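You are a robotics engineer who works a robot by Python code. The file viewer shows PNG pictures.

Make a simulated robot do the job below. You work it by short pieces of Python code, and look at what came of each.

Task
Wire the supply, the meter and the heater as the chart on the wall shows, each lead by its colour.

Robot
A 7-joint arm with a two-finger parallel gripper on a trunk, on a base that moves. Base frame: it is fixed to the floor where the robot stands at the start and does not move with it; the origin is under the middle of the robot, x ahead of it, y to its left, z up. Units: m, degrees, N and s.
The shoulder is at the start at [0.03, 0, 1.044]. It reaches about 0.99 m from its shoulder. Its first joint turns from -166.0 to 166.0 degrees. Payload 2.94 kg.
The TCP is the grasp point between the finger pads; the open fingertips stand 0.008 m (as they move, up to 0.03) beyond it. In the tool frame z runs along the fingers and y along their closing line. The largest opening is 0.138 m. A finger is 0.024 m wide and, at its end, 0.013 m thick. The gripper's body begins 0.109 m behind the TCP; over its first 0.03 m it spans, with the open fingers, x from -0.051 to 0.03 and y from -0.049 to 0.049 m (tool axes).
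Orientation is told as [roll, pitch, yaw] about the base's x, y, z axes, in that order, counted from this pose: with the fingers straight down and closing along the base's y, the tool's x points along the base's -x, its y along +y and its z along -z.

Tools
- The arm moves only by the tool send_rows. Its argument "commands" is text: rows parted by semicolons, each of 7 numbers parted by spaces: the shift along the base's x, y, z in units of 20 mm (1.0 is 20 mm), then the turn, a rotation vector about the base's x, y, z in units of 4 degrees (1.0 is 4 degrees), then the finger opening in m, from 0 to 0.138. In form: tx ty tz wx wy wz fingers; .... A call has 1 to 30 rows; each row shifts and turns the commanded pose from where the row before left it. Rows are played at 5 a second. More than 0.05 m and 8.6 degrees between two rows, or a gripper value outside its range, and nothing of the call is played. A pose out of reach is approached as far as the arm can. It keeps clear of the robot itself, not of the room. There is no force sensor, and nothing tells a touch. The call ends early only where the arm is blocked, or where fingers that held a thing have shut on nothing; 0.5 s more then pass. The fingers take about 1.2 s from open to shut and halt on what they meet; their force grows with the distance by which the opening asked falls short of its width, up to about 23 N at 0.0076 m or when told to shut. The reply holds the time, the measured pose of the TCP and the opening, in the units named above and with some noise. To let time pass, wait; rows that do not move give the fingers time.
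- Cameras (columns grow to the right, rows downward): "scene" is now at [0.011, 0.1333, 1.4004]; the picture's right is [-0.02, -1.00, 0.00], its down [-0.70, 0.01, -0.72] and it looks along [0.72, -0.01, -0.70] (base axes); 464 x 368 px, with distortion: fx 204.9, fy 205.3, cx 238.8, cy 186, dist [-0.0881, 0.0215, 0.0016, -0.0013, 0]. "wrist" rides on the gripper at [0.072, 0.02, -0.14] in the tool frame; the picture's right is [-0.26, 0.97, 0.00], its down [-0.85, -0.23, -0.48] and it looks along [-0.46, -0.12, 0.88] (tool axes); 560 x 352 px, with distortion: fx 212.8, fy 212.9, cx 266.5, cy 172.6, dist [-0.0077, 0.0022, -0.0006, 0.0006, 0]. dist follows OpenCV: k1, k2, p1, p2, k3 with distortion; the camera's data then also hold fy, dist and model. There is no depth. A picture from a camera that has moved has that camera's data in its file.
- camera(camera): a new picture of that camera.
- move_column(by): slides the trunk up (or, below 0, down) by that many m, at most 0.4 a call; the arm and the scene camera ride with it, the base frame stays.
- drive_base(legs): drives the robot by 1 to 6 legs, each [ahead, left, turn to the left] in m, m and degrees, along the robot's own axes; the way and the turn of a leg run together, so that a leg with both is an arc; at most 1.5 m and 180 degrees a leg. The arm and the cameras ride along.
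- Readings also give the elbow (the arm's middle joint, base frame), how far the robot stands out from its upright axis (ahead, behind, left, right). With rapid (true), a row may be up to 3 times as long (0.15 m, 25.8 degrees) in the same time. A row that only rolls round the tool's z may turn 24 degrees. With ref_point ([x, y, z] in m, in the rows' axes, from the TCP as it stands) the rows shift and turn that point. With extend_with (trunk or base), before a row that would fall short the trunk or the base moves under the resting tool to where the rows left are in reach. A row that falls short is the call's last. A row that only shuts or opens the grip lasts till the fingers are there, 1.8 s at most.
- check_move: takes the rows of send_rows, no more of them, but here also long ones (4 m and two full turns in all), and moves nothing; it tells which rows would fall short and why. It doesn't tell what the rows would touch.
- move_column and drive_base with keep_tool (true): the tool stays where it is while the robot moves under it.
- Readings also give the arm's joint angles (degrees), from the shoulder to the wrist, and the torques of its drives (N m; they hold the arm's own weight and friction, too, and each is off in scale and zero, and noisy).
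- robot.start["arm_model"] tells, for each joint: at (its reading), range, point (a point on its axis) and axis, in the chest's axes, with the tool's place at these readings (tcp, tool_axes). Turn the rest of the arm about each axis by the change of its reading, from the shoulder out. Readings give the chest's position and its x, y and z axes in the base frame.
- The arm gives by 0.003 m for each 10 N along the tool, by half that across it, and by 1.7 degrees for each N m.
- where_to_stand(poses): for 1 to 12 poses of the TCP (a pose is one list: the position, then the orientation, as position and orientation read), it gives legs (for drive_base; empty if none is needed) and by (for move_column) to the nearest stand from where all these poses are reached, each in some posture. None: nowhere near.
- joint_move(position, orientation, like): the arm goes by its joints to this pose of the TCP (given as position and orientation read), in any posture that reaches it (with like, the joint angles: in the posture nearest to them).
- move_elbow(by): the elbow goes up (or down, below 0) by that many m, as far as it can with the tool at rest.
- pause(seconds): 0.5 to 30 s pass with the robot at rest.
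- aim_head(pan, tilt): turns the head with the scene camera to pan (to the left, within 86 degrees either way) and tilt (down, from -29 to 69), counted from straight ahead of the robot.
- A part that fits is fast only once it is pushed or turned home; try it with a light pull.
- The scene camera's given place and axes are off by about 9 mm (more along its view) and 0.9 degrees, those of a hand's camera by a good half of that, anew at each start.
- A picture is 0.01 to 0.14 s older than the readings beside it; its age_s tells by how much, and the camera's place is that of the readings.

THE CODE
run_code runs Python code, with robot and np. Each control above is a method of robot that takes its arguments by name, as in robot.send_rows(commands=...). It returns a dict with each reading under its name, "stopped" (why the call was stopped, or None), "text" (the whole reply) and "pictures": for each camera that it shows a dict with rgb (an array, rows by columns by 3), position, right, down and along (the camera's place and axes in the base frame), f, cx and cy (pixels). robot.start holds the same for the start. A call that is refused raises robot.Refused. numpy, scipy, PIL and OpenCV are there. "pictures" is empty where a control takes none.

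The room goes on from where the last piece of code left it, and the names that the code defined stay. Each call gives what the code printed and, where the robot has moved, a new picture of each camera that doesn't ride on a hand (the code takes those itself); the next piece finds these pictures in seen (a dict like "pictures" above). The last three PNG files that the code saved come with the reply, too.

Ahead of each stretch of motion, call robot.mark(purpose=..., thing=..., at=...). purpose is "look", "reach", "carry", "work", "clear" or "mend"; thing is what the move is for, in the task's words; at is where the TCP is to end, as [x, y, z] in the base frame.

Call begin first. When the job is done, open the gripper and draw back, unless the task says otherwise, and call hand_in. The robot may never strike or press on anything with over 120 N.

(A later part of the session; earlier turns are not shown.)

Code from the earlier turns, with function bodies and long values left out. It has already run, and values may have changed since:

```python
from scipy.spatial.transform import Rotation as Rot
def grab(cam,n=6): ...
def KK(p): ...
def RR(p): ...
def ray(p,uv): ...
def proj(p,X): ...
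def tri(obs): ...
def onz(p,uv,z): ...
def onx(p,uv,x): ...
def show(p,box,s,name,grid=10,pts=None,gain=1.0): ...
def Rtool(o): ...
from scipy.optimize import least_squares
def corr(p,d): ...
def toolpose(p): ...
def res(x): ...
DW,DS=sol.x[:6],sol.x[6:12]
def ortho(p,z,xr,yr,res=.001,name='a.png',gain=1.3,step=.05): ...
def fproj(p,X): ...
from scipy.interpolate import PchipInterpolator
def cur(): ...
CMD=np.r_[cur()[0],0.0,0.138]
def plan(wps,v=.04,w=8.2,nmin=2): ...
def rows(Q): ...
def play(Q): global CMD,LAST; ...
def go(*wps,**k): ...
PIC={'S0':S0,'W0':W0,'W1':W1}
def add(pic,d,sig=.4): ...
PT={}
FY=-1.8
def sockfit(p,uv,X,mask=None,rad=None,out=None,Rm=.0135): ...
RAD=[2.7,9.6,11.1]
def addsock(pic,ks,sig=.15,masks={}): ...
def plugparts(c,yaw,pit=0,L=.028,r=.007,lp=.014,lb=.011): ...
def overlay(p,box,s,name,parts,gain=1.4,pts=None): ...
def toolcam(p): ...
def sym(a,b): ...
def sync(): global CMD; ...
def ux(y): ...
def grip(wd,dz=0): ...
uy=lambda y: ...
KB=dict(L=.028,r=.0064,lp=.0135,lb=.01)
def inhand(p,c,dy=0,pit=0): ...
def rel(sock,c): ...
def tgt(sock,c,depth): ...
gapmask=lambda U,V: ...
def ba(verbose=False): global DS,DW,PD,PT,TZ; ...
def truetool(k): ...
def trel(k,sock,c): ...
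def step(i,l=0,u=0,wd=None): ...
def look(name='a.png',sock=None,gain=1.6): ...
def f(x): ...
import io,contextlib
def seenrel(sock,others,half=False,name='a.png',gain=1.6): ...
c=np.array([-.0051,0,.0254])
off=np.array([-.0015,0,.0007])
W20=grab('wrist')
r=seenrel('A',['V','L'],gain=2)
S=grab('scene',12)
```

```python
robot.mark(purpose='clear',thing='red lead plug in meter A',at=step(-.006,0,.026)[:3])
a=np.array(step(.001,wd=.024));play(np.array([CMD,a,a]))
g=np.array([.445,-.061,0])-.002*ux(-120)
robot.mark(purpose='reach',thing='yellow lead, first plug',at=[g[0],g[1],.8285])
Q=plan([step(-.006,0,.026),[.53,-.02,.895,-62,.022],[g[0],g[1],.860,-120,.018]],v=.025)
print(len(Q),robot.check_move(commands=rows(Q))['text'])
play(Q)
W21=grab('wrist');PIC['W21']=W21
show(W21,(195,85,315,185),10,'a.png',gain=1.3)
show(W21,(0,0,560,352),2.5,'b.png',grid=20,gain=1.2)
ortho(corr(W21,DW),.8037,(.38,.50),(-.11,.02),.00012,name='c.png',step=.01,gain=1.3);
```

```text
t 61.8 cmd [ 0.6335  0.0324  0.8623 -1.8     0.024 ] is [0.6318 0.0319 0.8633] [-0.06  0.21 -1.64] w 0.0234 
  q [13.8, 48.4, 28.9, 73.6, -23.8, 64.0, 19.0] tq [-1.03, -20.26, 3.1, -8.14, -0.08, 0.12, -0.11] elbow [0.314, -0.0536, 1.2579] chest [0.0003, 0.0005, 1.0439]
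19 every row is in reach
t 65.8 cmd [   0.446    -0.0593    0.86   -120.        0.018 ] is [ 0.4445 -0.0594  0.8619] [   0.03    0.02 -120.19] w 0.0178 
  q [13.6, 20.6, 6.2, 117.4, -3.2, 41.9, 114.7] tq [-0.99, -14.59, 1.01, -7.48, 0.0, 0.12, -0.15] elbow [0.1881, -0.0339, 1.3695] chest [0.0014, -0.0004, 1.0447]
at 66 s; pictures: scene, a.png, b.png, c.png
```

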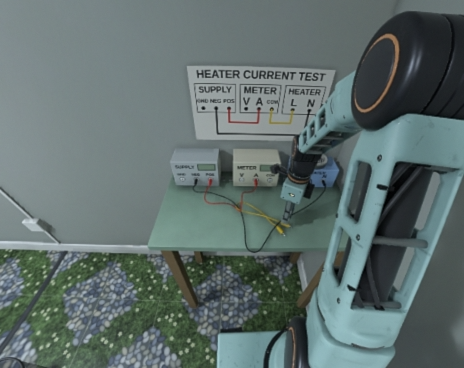

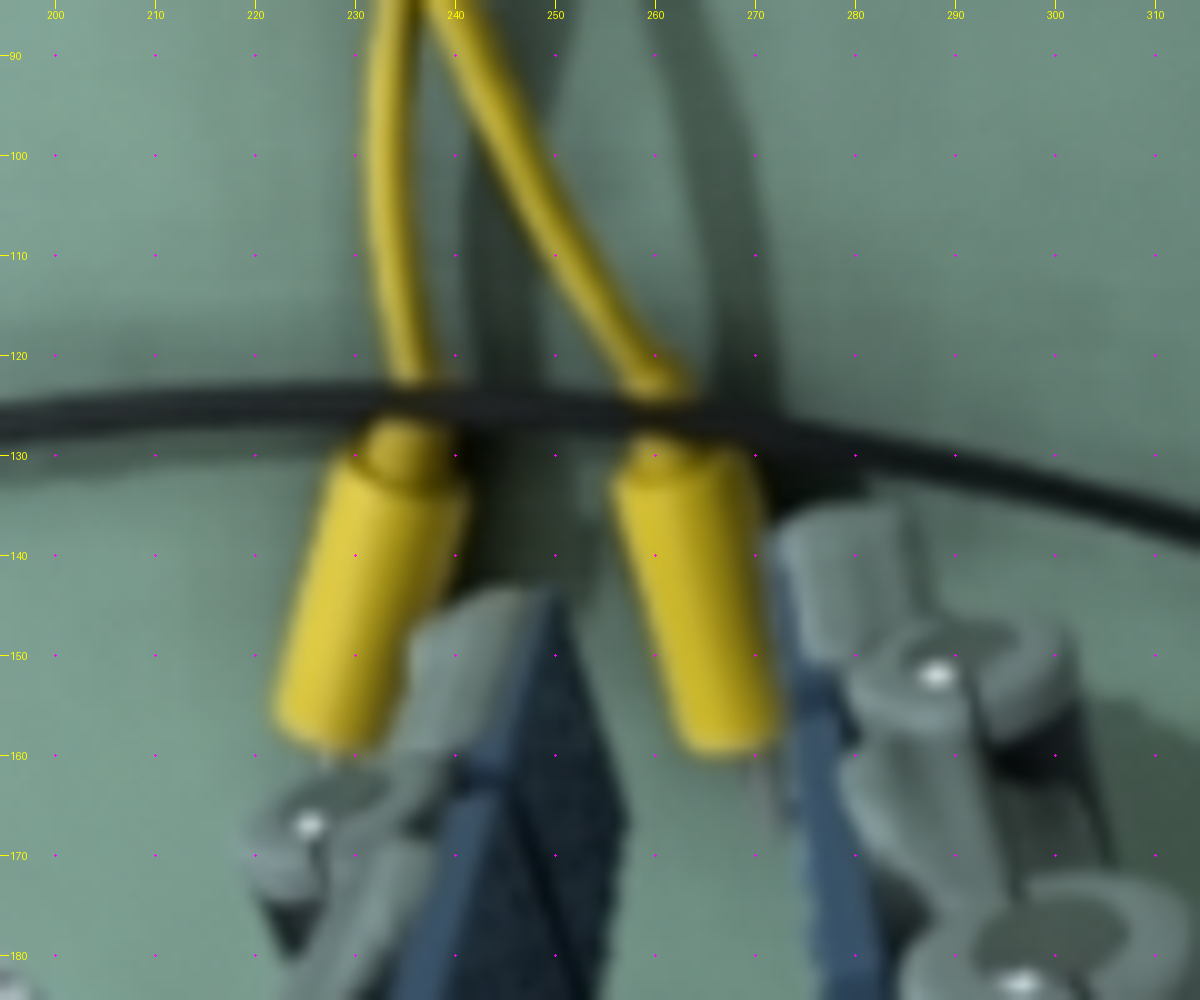

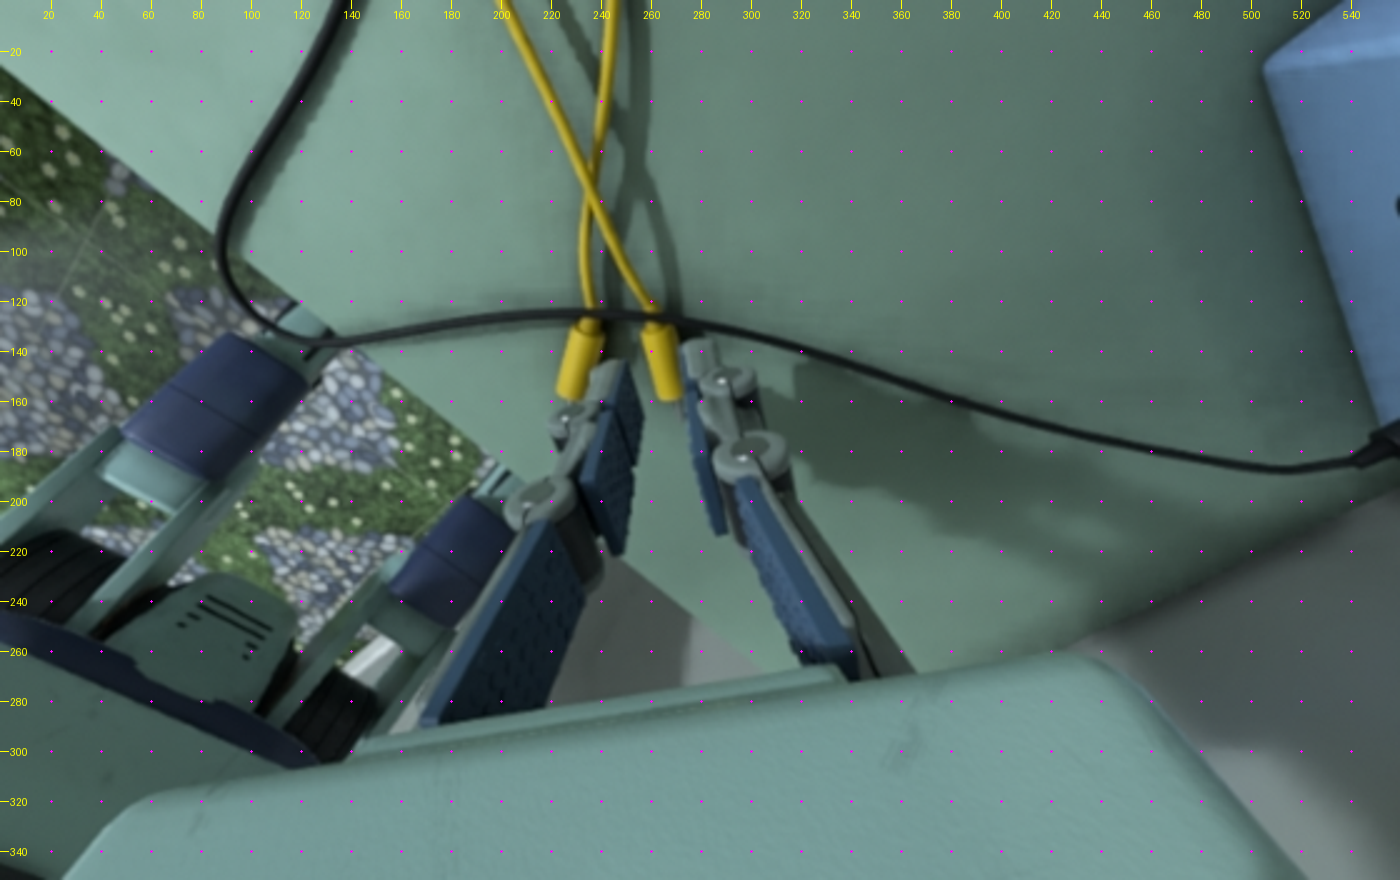

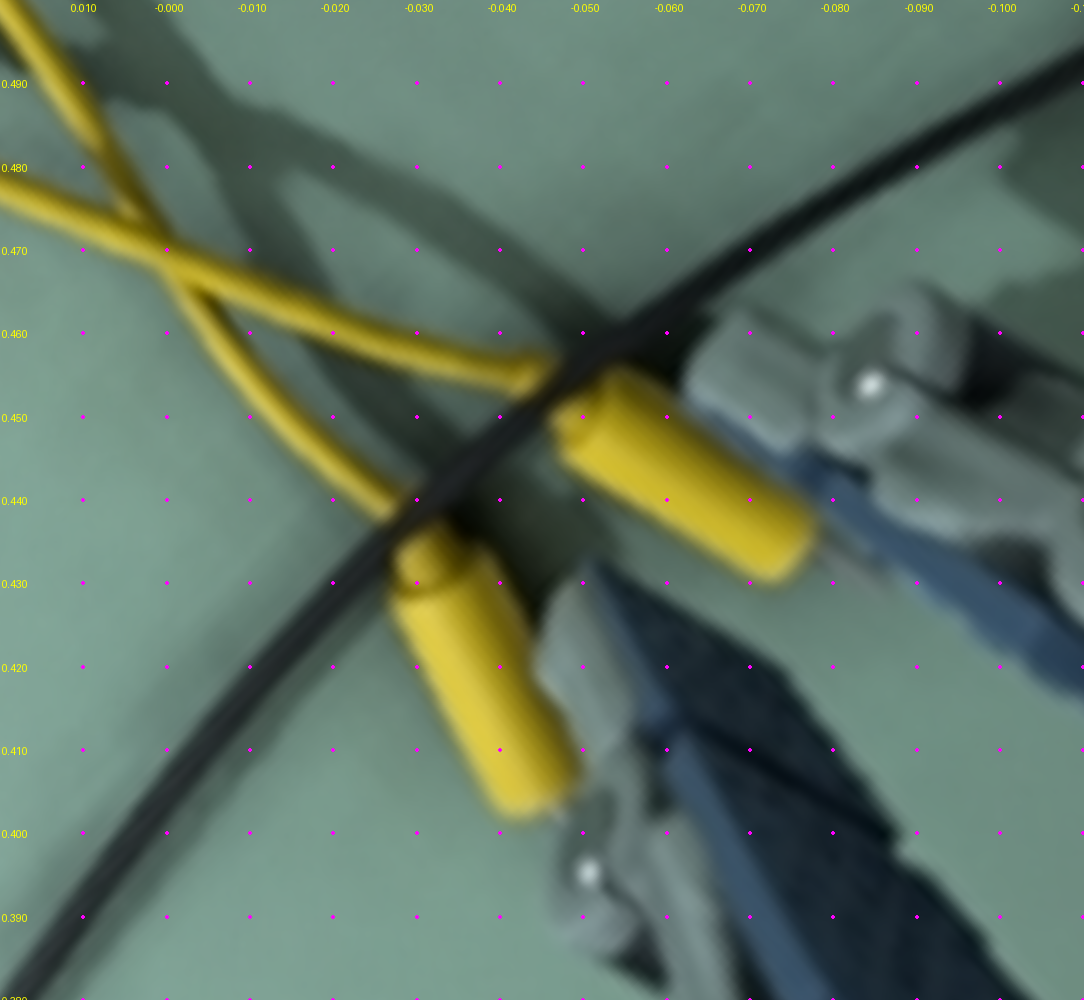

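```python
Y2=np.array([.4432,-.0622,.8037]);Y1=np.array([.419,-.0388,.8037]);ya=-123
overlay(W21,(205,105,295,185),12,'b.png',plugparts(Y2,ya,**KB)+plugparts(Y1,-153,**KB),gain=1.2)
o=np.array([.0012,0,0])+.0005*uy(ya)
a=Y2+.007*ux(ya)+o;b=Y2-.0025*ux(ya)+o
go([a[0],a[1],.845,ya,.018],[a[0],a[1],.8325,ya,.018],[b[0],b[1],.8282,ya,.018],v=.010)
W22=grab('wrist')
overlay(W22,(205,105,305,195),11,'a.png',plugparts(Y2,ya,**KB)+plugparts(Y1,-153,**KB),gain=1.2)
```

```text
t 67.4 cmd [   0.4462   -0.0604    0.8282 -123.        0.018 ] is [ 0.4444 -0.0602  0.8297] [   0.19   -0.   -122.93] w 0.0178 
  q [12.4, 24.4, 4.8, 118.4, -3.3, 37.2, 117.4] tq [-2.13, -13.4, 0.58, -5.22, 0.1, -0.06, -0.08] elbow [0.206, -0.0353, 1.356] chest [0.0013, -0.0004, 1.0448]
at 67 s; pictures: scene, b.png, a.png
```

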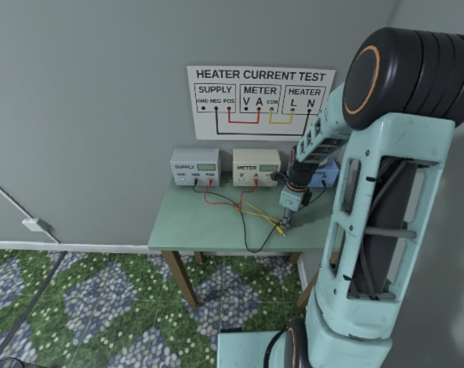

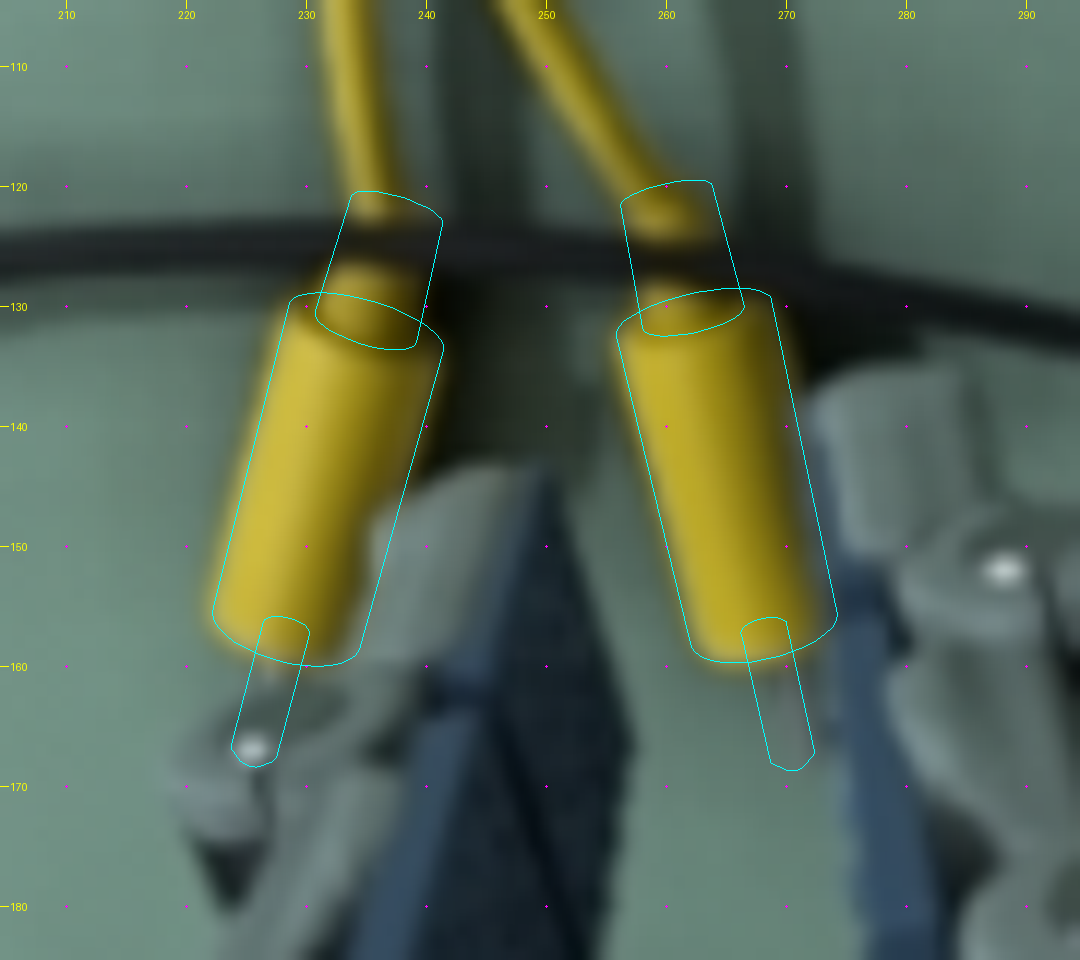

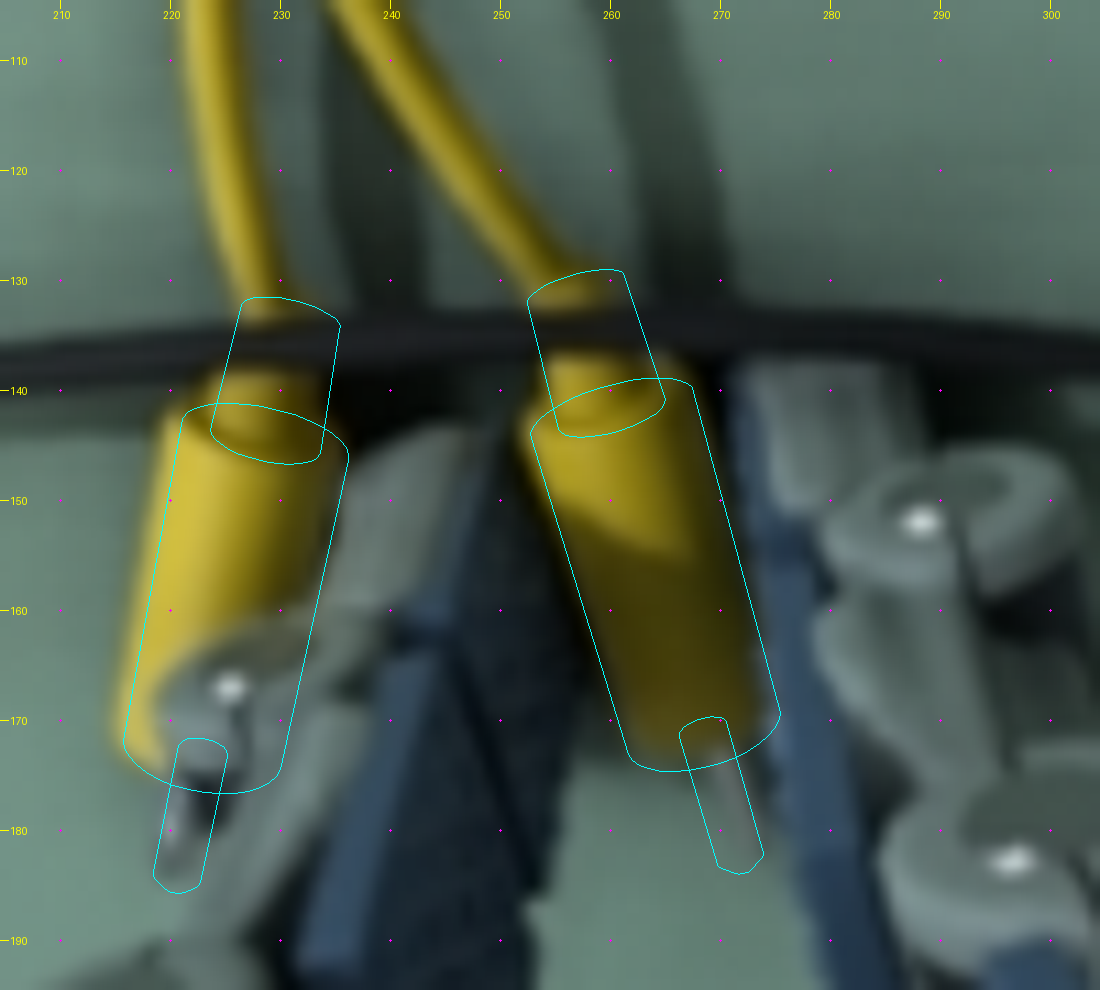

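```python
grip(0)
c=np.array([-.0015,0,.0256])
W23=look('a.png',gain=1.5)
```

```text
t 68.4 cmd [   0.4462   -0.0604    0.8282 -123.        0.    ] is [ 0.4443 -0.0602  0.8296] [   0.19    0.02 -122.93] w 0.0125 
  q [12.4, 24.3, 4.8, 118.5, -3.3, 37.1, 117.4] tq [-1.03, -14.44, 0.44, -6.22, -0.09, 0.05, -0.1] elbow [0.206, -0.0353, 1.356] chest [0.0014, -0.0004, 1.0447]
at 68 s; pictures: scene, a.png
```

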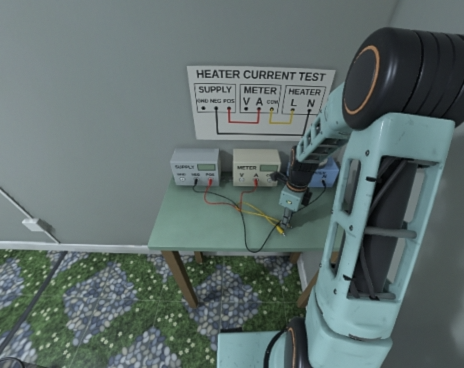

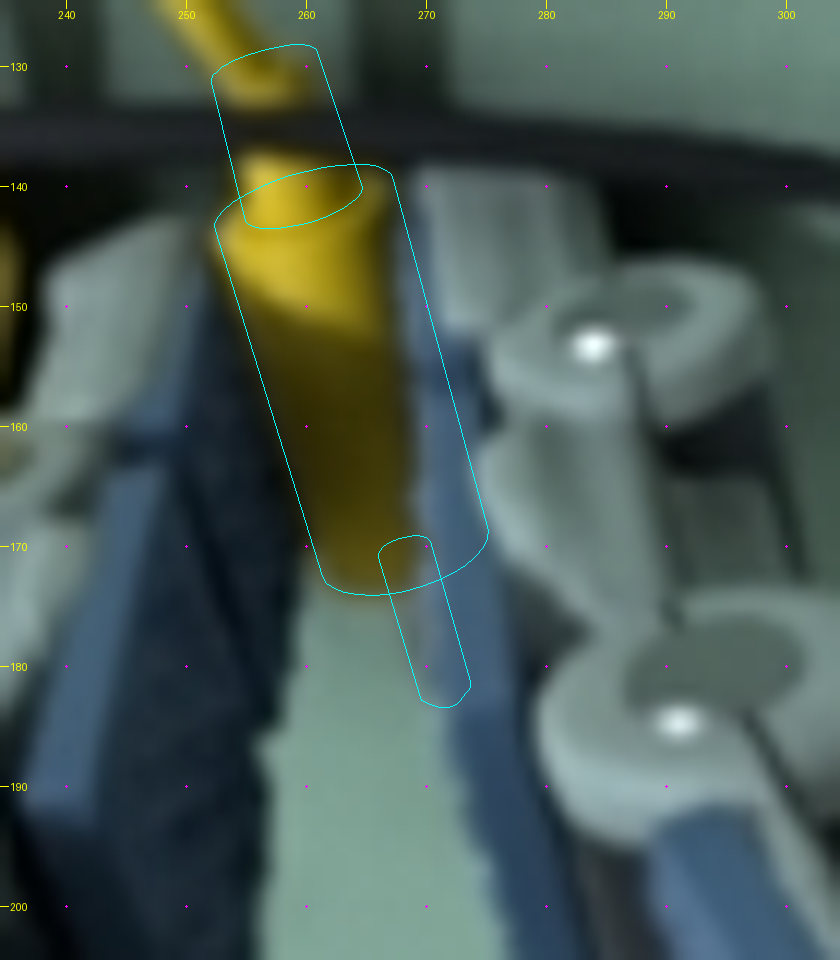

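```python
robot.mark(purpose='carry',thing='yellow lead plug to meter COM',at=tgt(PT['COM'],c,.0135).tolist())
a=CMD[:3]+.006*ux(ya);b=CMD[:3]+.025*ux(ya)
go([a[0],a[1],.845,ya,0],[b[0]+.005,b[1],.905,-105,0],v=.02)
W24=grab('wrist');show(W24,(0,0,560,352),2.5,'b.png',grid=20,gain=1.2)
S=grab('scene');show(S,(190,150,350,270),8,'c.png',gain=1.3)
```

```text
t 70.2 cmd [   0.4376   -0.0813    0.905  -105.        0.    ] is [ 0.4365 -0.0807  0.9067] [  -0.06   -0.07 -104.98] w 0.0125 
  q [17.9, 15.5, 7.5, 115.7, -2.7, 49.0, 96.2] tq [-1.67, -12.89, 0.36, -7.58, -0.1, 0.08, -0.06] elbow [0.1525, -0.0351, 1.3822] chest [0.0014, -0.0004, 1.0447]
at 70 s; pictures: scene, b.png, c.png
```

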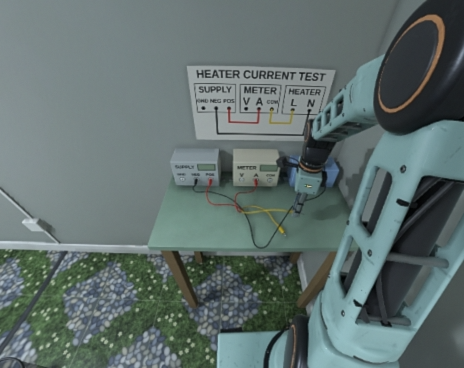

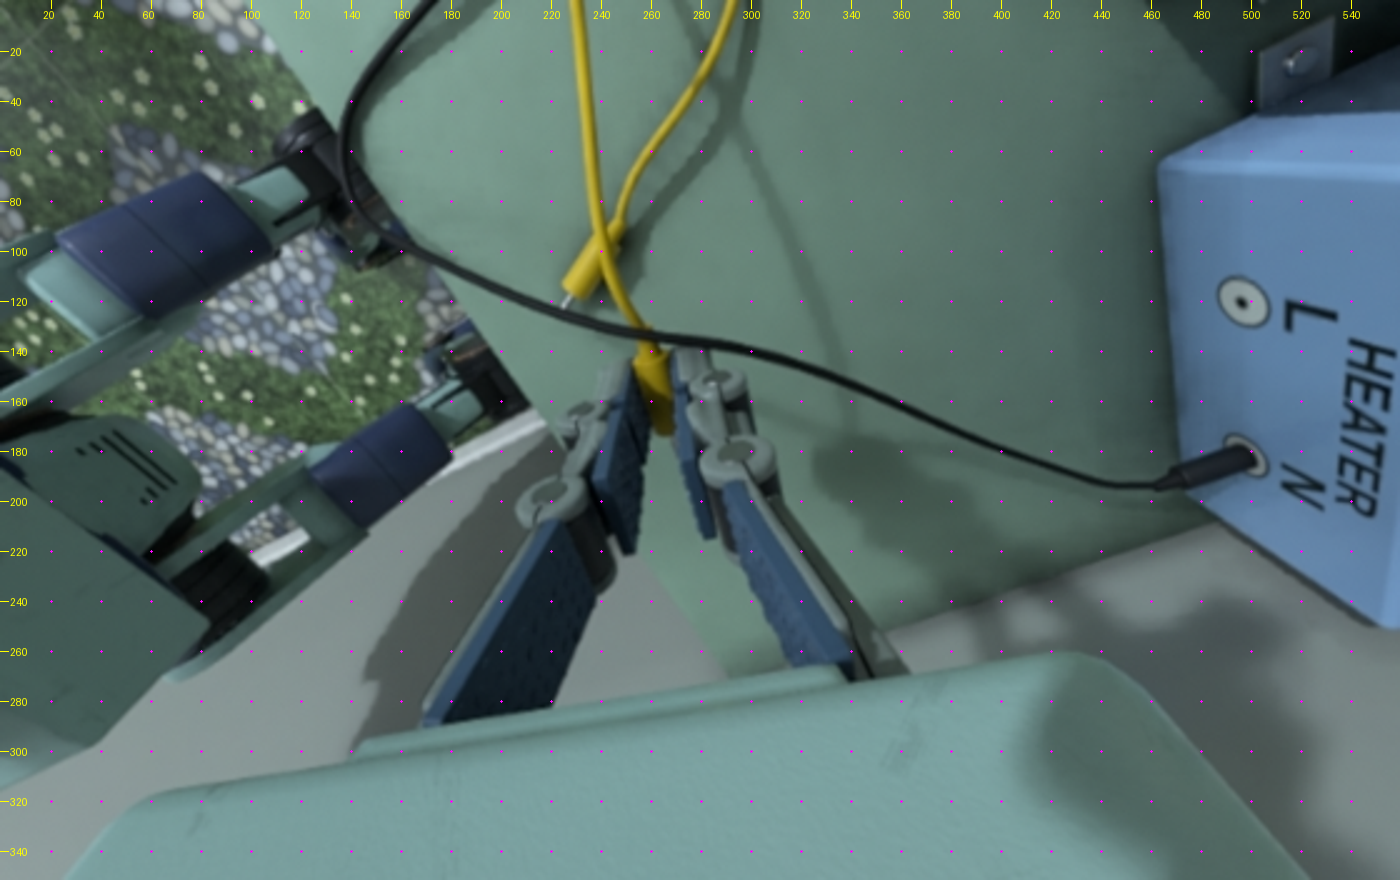

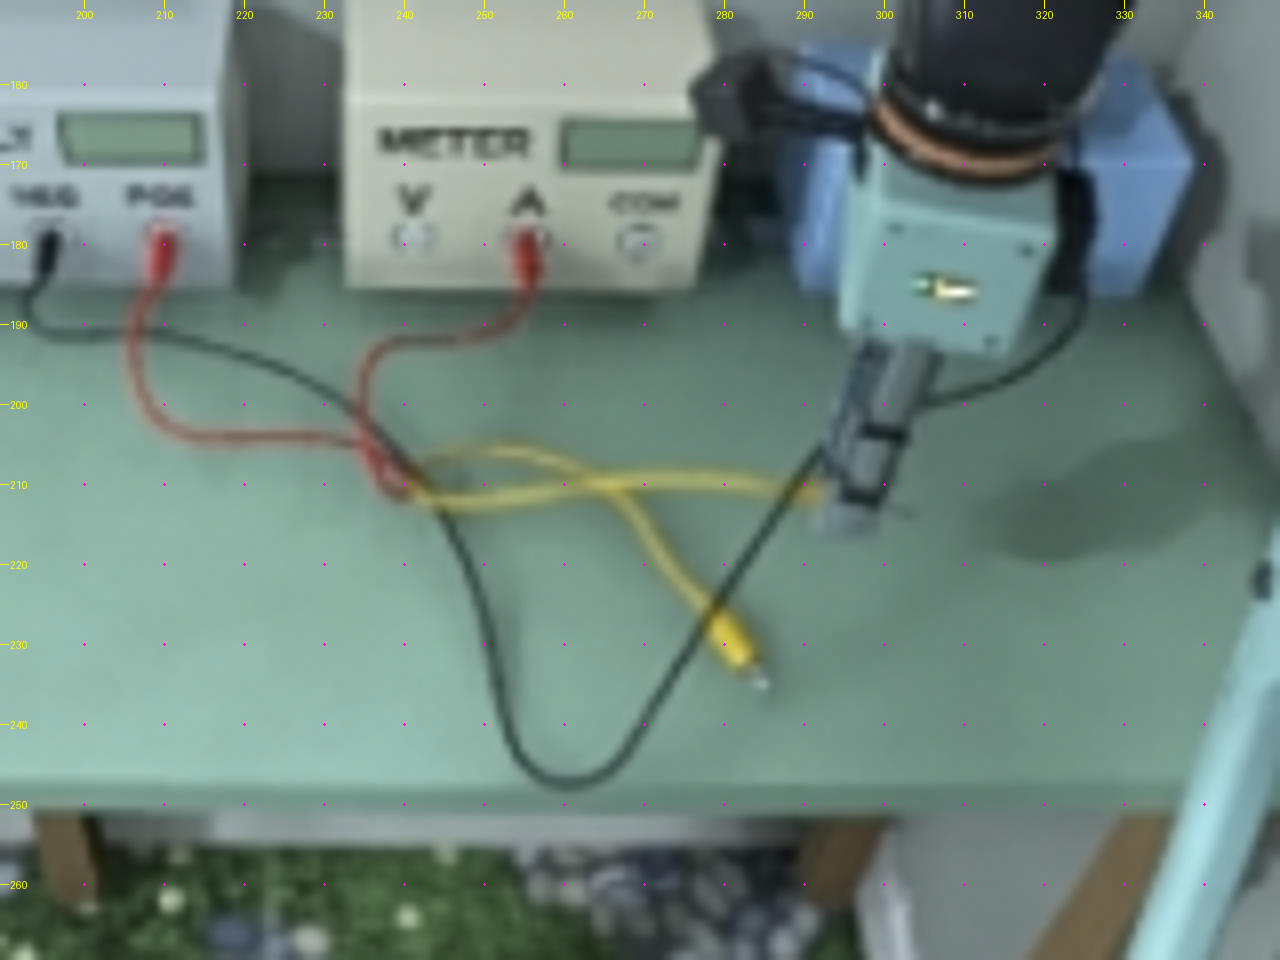

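```python
PIT=0.
def plan6(wps,v=.025,w=7.5):
    W=np.vstack([np.r_[CMD,PIT]]+[np.array(q,float) for q in wps])
    def ds(W):
        D=np.diff(W,axis=0);return np.maximum(np.maximum(np.linalg.norm(D[:,:3],axis=1)/v,np.hypot(D[:,3],D[:,5])/w),1e-9)
    t=np.r_[0,np.cumsum(ds(W))];D=PchipInterpolator(t,W)(np.linspace(0,t[-1],800));cc=np.r_[0,np.cumsum(ds(D))];n=2
    while True:
        k=np.arange(n);prof=np.minimum(1,np.minimum((k+1)/3,(n-k)/3.5))
        if prof.sum()>=cc[-1]:break
        n+=1
    u=np.r_[0,np.cumsum(prof)]/prof.sum()*cc[-1]
    return np.array([np.interp(u,cc,D[:,i]) for i in range(6)]).T
def rows6(Q):
    R=lambda q:Rot.from_euler('yz',[-q[5],q[3]],degrees=True)
    return ';'.join('%.4f %.4f %.4f %.4f %.4f %.4f %.4f'%(*((b-a)[:3]/.02),*((R(b)*R(a).inv()).as_rotvec(degrees=True)/4),b[4]) for a,b in zip(Q[:-1],Q[1:]))
def play6(Q):
    global CMD,PIT,LAST
    r=robot.send_rows(commands=rows6(Q));CMD=Q[-1,:5].copy();PIT=Q[-1,5];LAST=r
    if r['stopped']:print('STOPPED',r['text'])
    P,o=cur();print('t',r['clock'],'cmd',CMD,PIT,'is',P,np.round(o,2),'w',r['width'],'\n  q',r['joint angles'],'tq',r['joint torques'],'elbow',r['elbow'])
Q=plan6([[.465,-.045,.925,-72,0,42]])
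ck=robot.check_move(commands=rows6(Q))['text'];print(len(Q),ck)
if ck.startswith('every'):
    play6(Q)
    W25=grab('wrist');show(W25,(0,0,560,352),2.5,'b.png',grid=20,gain=1.2)
    S=grab('scene');show(S,(190,150,350,270),8,'c.png',gain=1.3)
```

```text
11 every row is in reach
t 72.5 cmd [  0.465  -0.045   0.925 -72.      0.   ] 41.99999999999999 is [ 0.4654 -0.0439  0.9257] [  0.31 -42.12 -72.27] w 0.0125 
  q [-11.6, 18.8, 8.2, 121.4, -56.4, 57.5, 131.0] tq [-0.81, -13.03, 0.09, -7.05, -0.88, 1.03, -0.09] elbow [0.1746, 0.035, 1.3746]
at 73 s; pictures: scene, b.png, c.png
```

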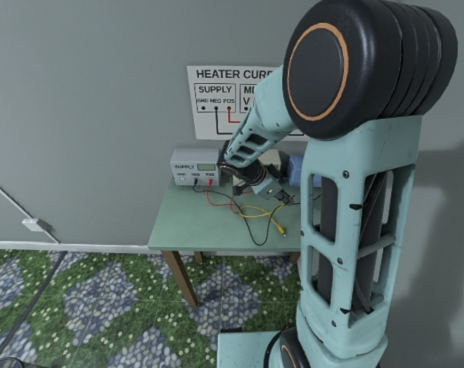

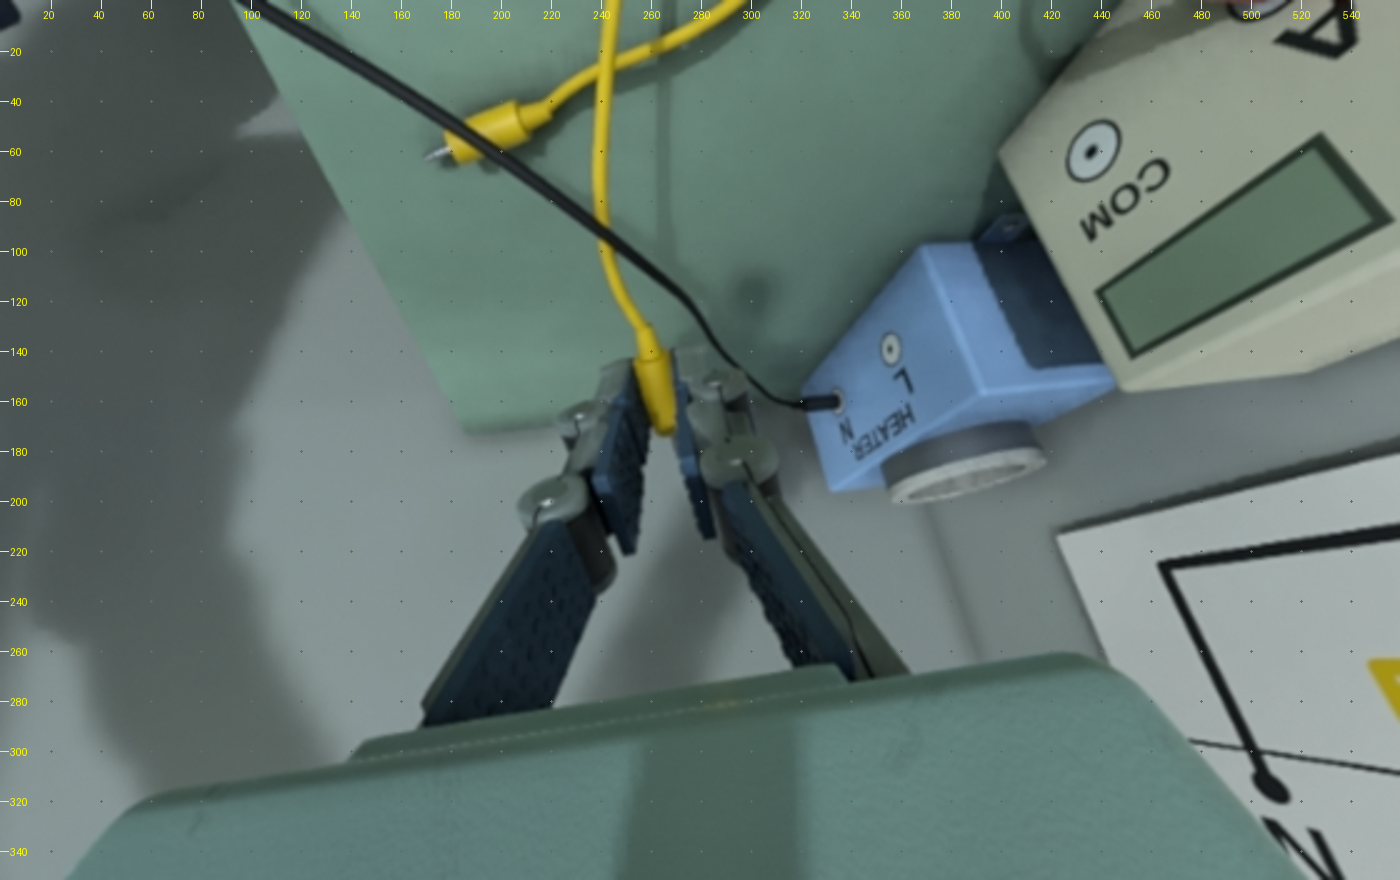

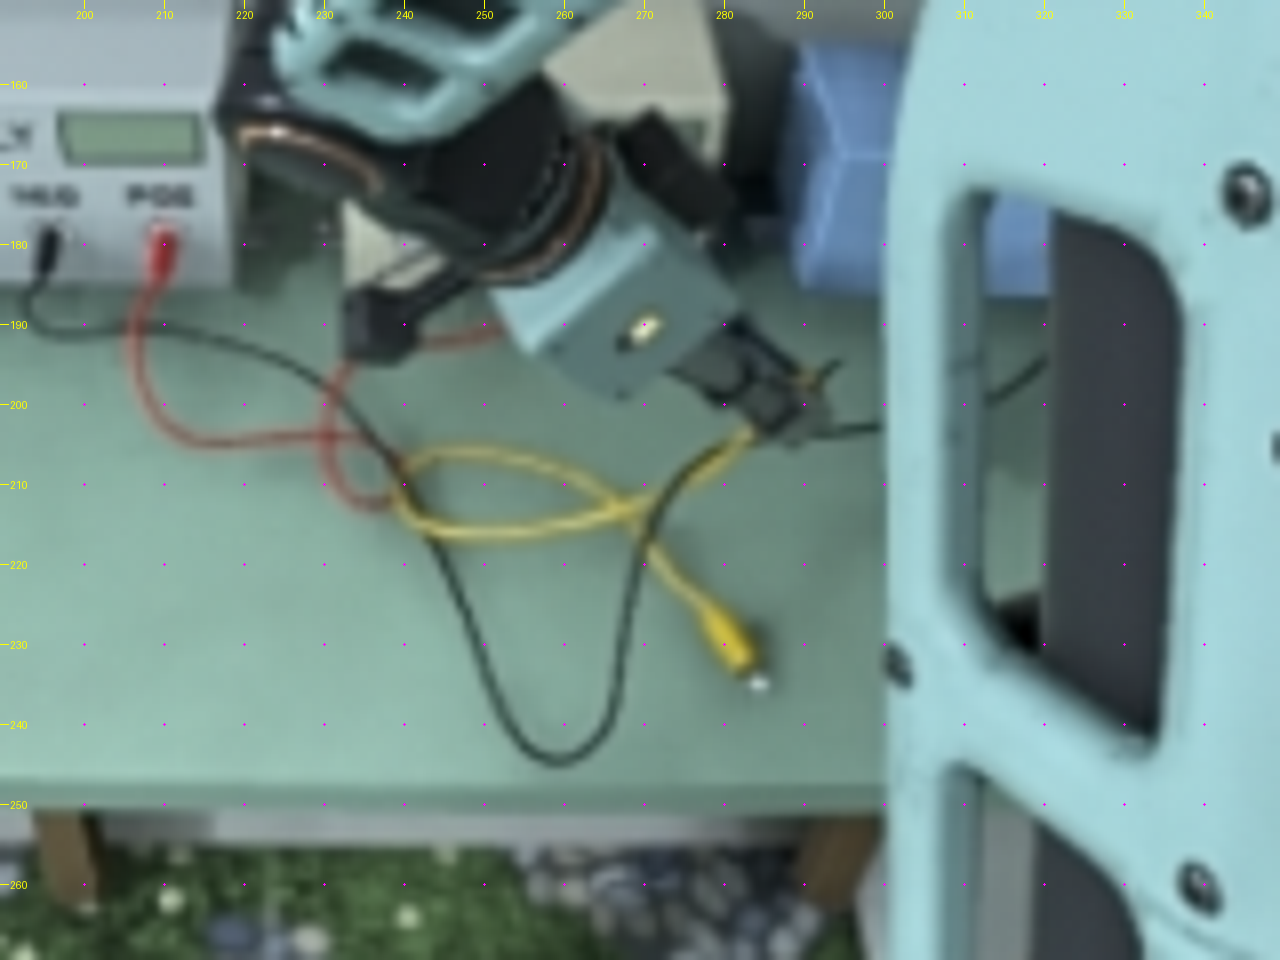

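```python
off=np.array([-.001,-.0003,.0003])
Q=plan6([[.52,-.03,.915,-25,0,28],[*(tgt(PT['COM'],c,-.03)-off+[0,0,.006]),FY,0,0],[*(tgt(PT['COM'],c,-.015)-off),FY,0,0],[*(tgt(PT['COM'],c,-.006)-off),FY,0,0]],v=.022)
ck=robot.check_move(commands=rows6(Q))['text'];print(len(Q),ck)
if ck.startswith('every'):
    play6(Q)
    rel(PT['COM'],c);r=seenrel('COM',['V','L'],half=True)
    W26=grab('wrist');show(W26,(0,0,560,352),2.5,'b.png',grid=20,gain=1.2)
    S=grab('scene');show(S,(190,150,350,270),8,'c.png',gain=1.3)
```

```text
17 every row is in reach
t 76.2 cmd [ 0.6164 -0.0269  0.8622 -1.8     0.    ] 0.0 is [ 0.6135 -0.0282  0.8645] [-0.08 -0.02 -2.  ] w 0.0125 
  q [19.1, 45.2, 26.6, 78.7, -21.3, 61.2, 13.0] tq [-1.08, -20.95, 2.83, -7.63, -0.13, -0.05, -0.05] elbow [0.2966, -0.0761, 1.2748]
  tip rel. socket (in, left, up) mm [-7.9 -1.2  2. ]
  seen tip (in, left, up) mm [-7.7 -1.6  4.5] cost 33.5
at 76 s; pictures: scene, a.png, b.png, c.png
```

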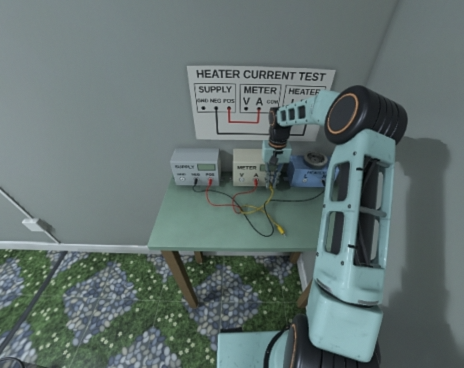

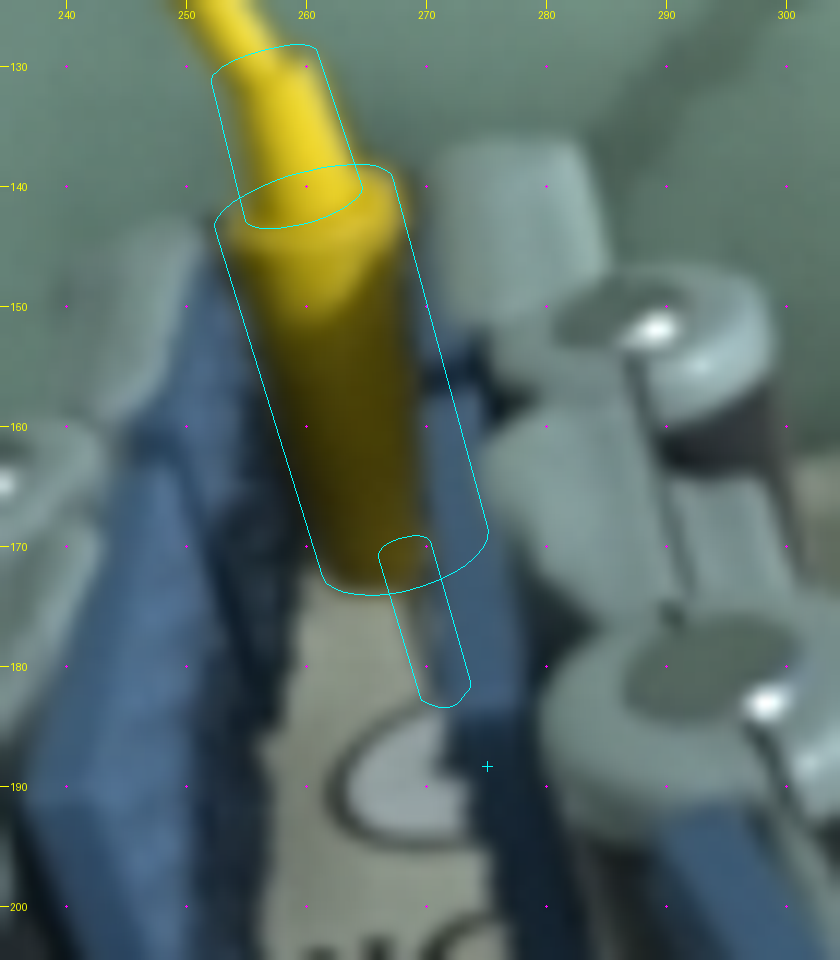

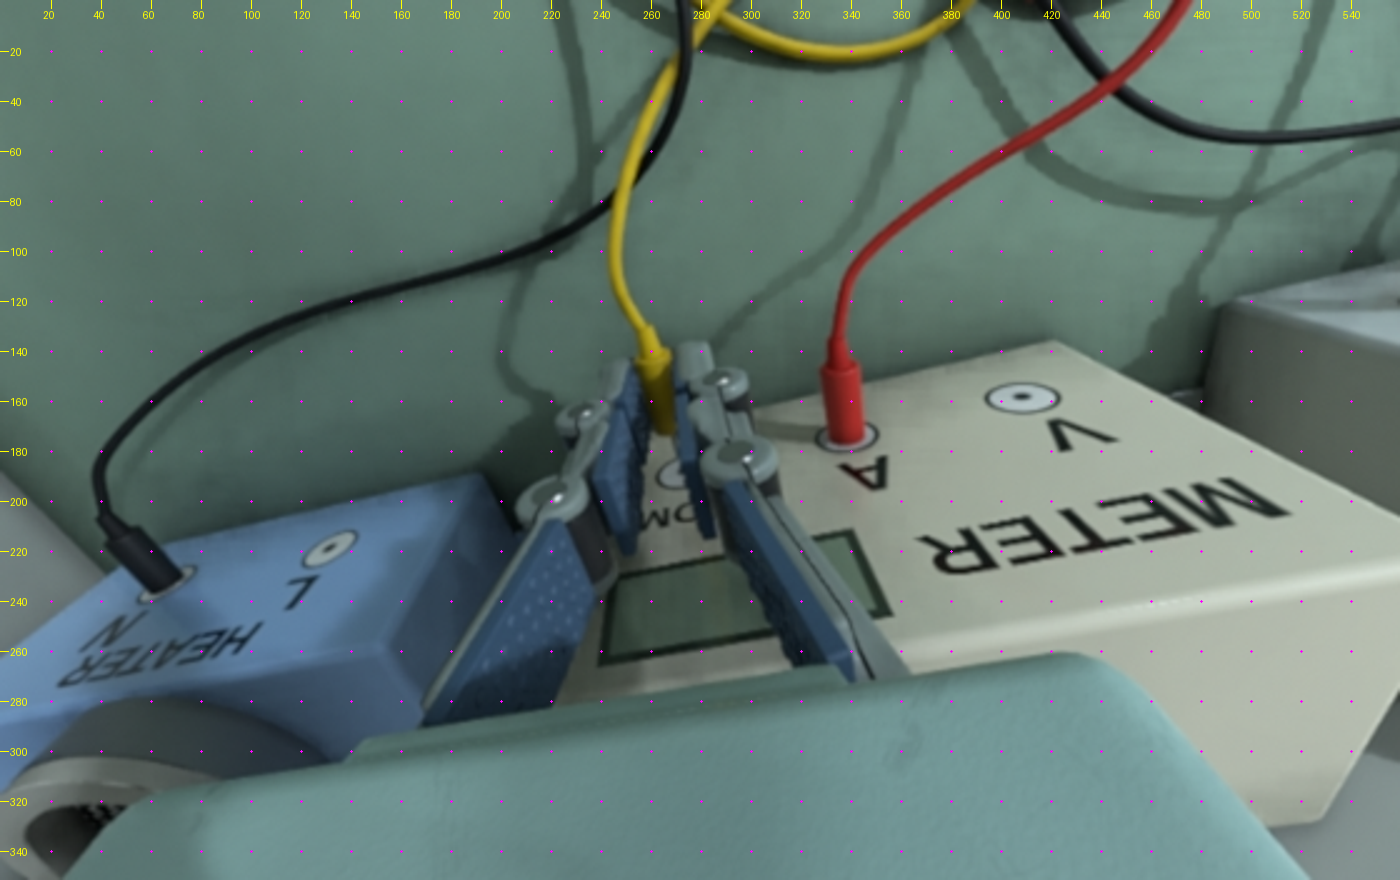

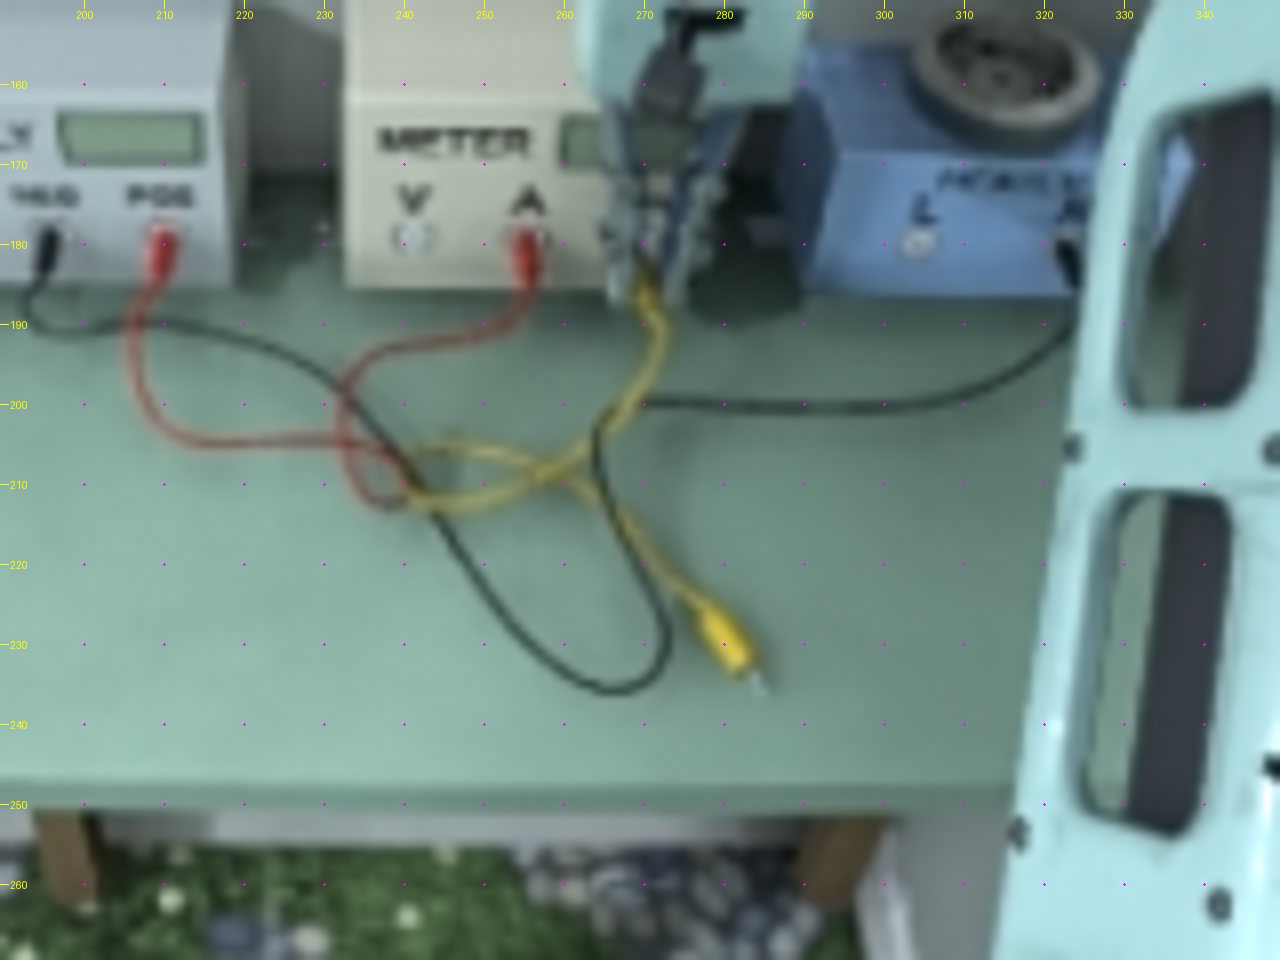

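```python
def seenrel(sock,others,half=False,name='a.png',gain=1.6,init={},verb=False):
    p=look(name,sock,gain);d=np.zeros(6)
    for it in range(2):
        ob=[]
        with contextlib.redirect_stdout(io.StringIO()) as f:
            for k in others:ob.append((k,sockfit(p,init[k] if k in init and it==0 else fproj(corr(p,DW+d),PT[k])[0],PT[k],rad=RAD),.15))
            if half and it:ob.append((sock,sockfit(p,fproj(corr(p,DW+d),PT[sock])[0],PT[sock],rad=RAD,mask=gapmask),.25))
        s=least_squares(lambda d:np.r_[np.ravel([(fproj(corr(p,DW+d),PT[k])[0]-uv)/sg for k,uv,sg in ob]),d[:3]/.0007,d[3:]/.0022],np.zeros(6),x_scale=.001);d=s.x
        if verb:print(f.getvalue(),s.fun)
    cc=corr(p,DW+s.x);t=corr(toolcam(p),DW);R=RR(cc)@RR(t).T;P=cc['position']-R@t['position']
    d=P+R@(c+[-.0275,0,0])-PT[sock];r=np.array([d@ux(FY),d@uy(FY),d[2]]);print('  seen tip (in, left, up) mm',np.round(r*1e3,1),'cost %.1f'%s.cost);return r
r=seenrel('COM',['V','L'],half=True,init={'V':(408.3,158.3),'L':(131.8,219)},verb=True)
```

```text
fit [408.23 158.56] [-0.28  0.39  0.62] rms 6.8 [0.6541 0.0917 0.836 ]
  fit [131.53 218.91] [-0.51 -0.29  0.66] rms 4.7 [ 0.6457 -0.1831  0.8352]
 [-0.2482  0.003   0.5846  0.1287  1.3222  0.6023  2.4331 -0.2084  1.3694 -0.7001]
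  fit [408.23 158.56] [0.02 0.01 0.62] rms 6.8 [0.6541 0.0917 0.836 ]
  fit [131.54 218.91] [-0.13 -0.06  0.65] rms 4.8 [ 0.6457 -0.1831  0.8352]
  fit [272.98 188.2 ] [-0.57  0.12  0.68] rms 2.6 [ 0.6504 -0.0303  0.8358]
 [-0.6218  0.1715  0.1795  0.2568  1.5136 -0.5487  2.0127  0.4374  2.5188 -0.352   0.6949 -0.6412]
  seen tip (in, left, up) mm [-6.3  0.1  0.7] cost 7.4
at 76 s; pictures: a.png
```

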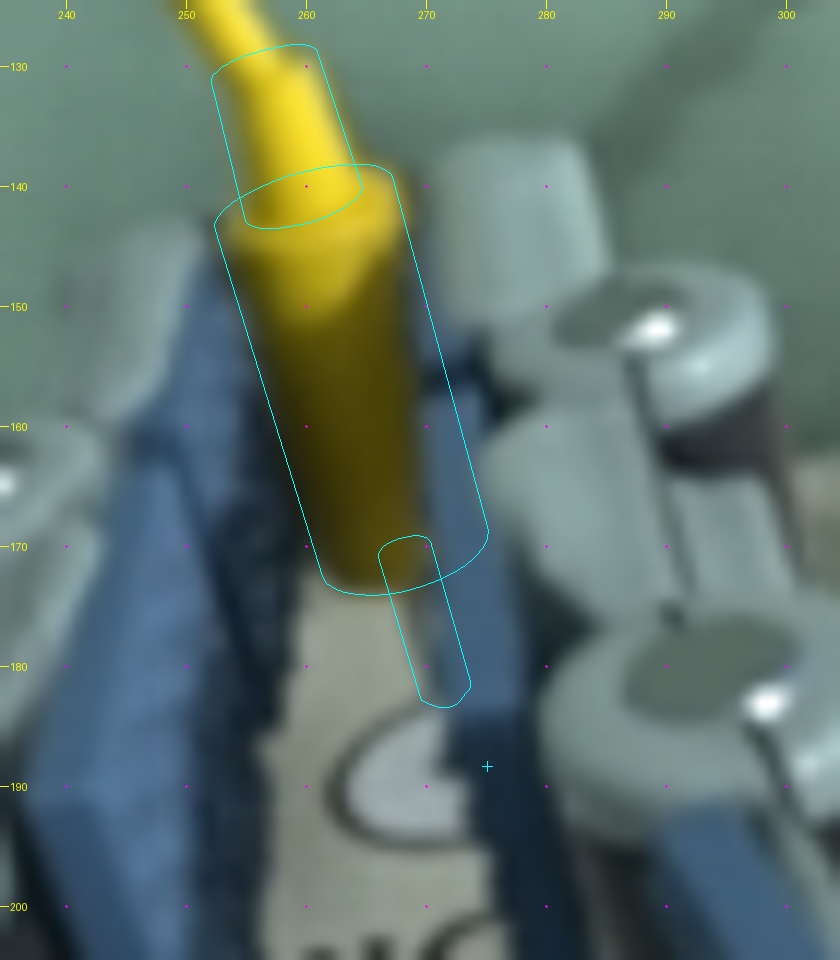

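```python
robot.mark(purpose='work',thing='yellow lead plug into meter COM',at=tgt(PT['COM'],c,.0135).tolist())
go(step(.003,0,-.0005),step(.012,0,-.0005),v=.005)
rel(PT['COM'],c);r=seenrel('COM',['V','L'],name='b.png')
if r[0]>.003 and LAST['joint torques'][5]>-2.3:
    go(step(.0192-r[0]),v=.005)
    rel(PT['COM'],c);r=seenrel('COM',['V','L'],gain=2.2)
```

```text
t 77.6 cmd [ 0.6284 -0.0272  0.8617 -1.8     0.    ] is [ 0.6255 -0.0287  0.8621] [-0.1   0.25 -2.04] w 0.0125 
  q [19.3, 47.5, 28.1, 75.3, -23.0, 63.1, 13.5] tq [-1.42, -20.91, 3.3, -9.67, -0.28, -1.13, -0.2] elbow [0.3067, -0.0807, 1.2648] chest [-0.0, 0.0001, 1.0453]
  tip rel. socket (in, left, up) mm [ 4.  -1.3 -0.6]
  seen tip (in, left, up) mm [ 3.8 -0.3  0.2] cost 1.9
t 79.0 cmd [ 0.6438 -0.0277  0.8617 -1.8     0.    ] is [ 0.6353 -0.0287  0.8629] [-0.17  1.04 -2.02] w 0.0125 
  q [18.1, 49.8, 27.7, 70.7, -23.0, 66.0, 12.9] tq [-2.21, -22.97, 3.82, -14.23, -0.81, -5.53, -0.15] elbow [0.3148, -0.078, 1.2554] chest [-0.0026, 0.0001, 1.0459]
  tip rel. socket (in, left, up) mm [13.4 -1.1 -0.2]
  seen tip (in, left, up) mm [13.3 -0.3  0.1] cost 0.7
at 79 s; pictures: scene, b.png, a.png
```

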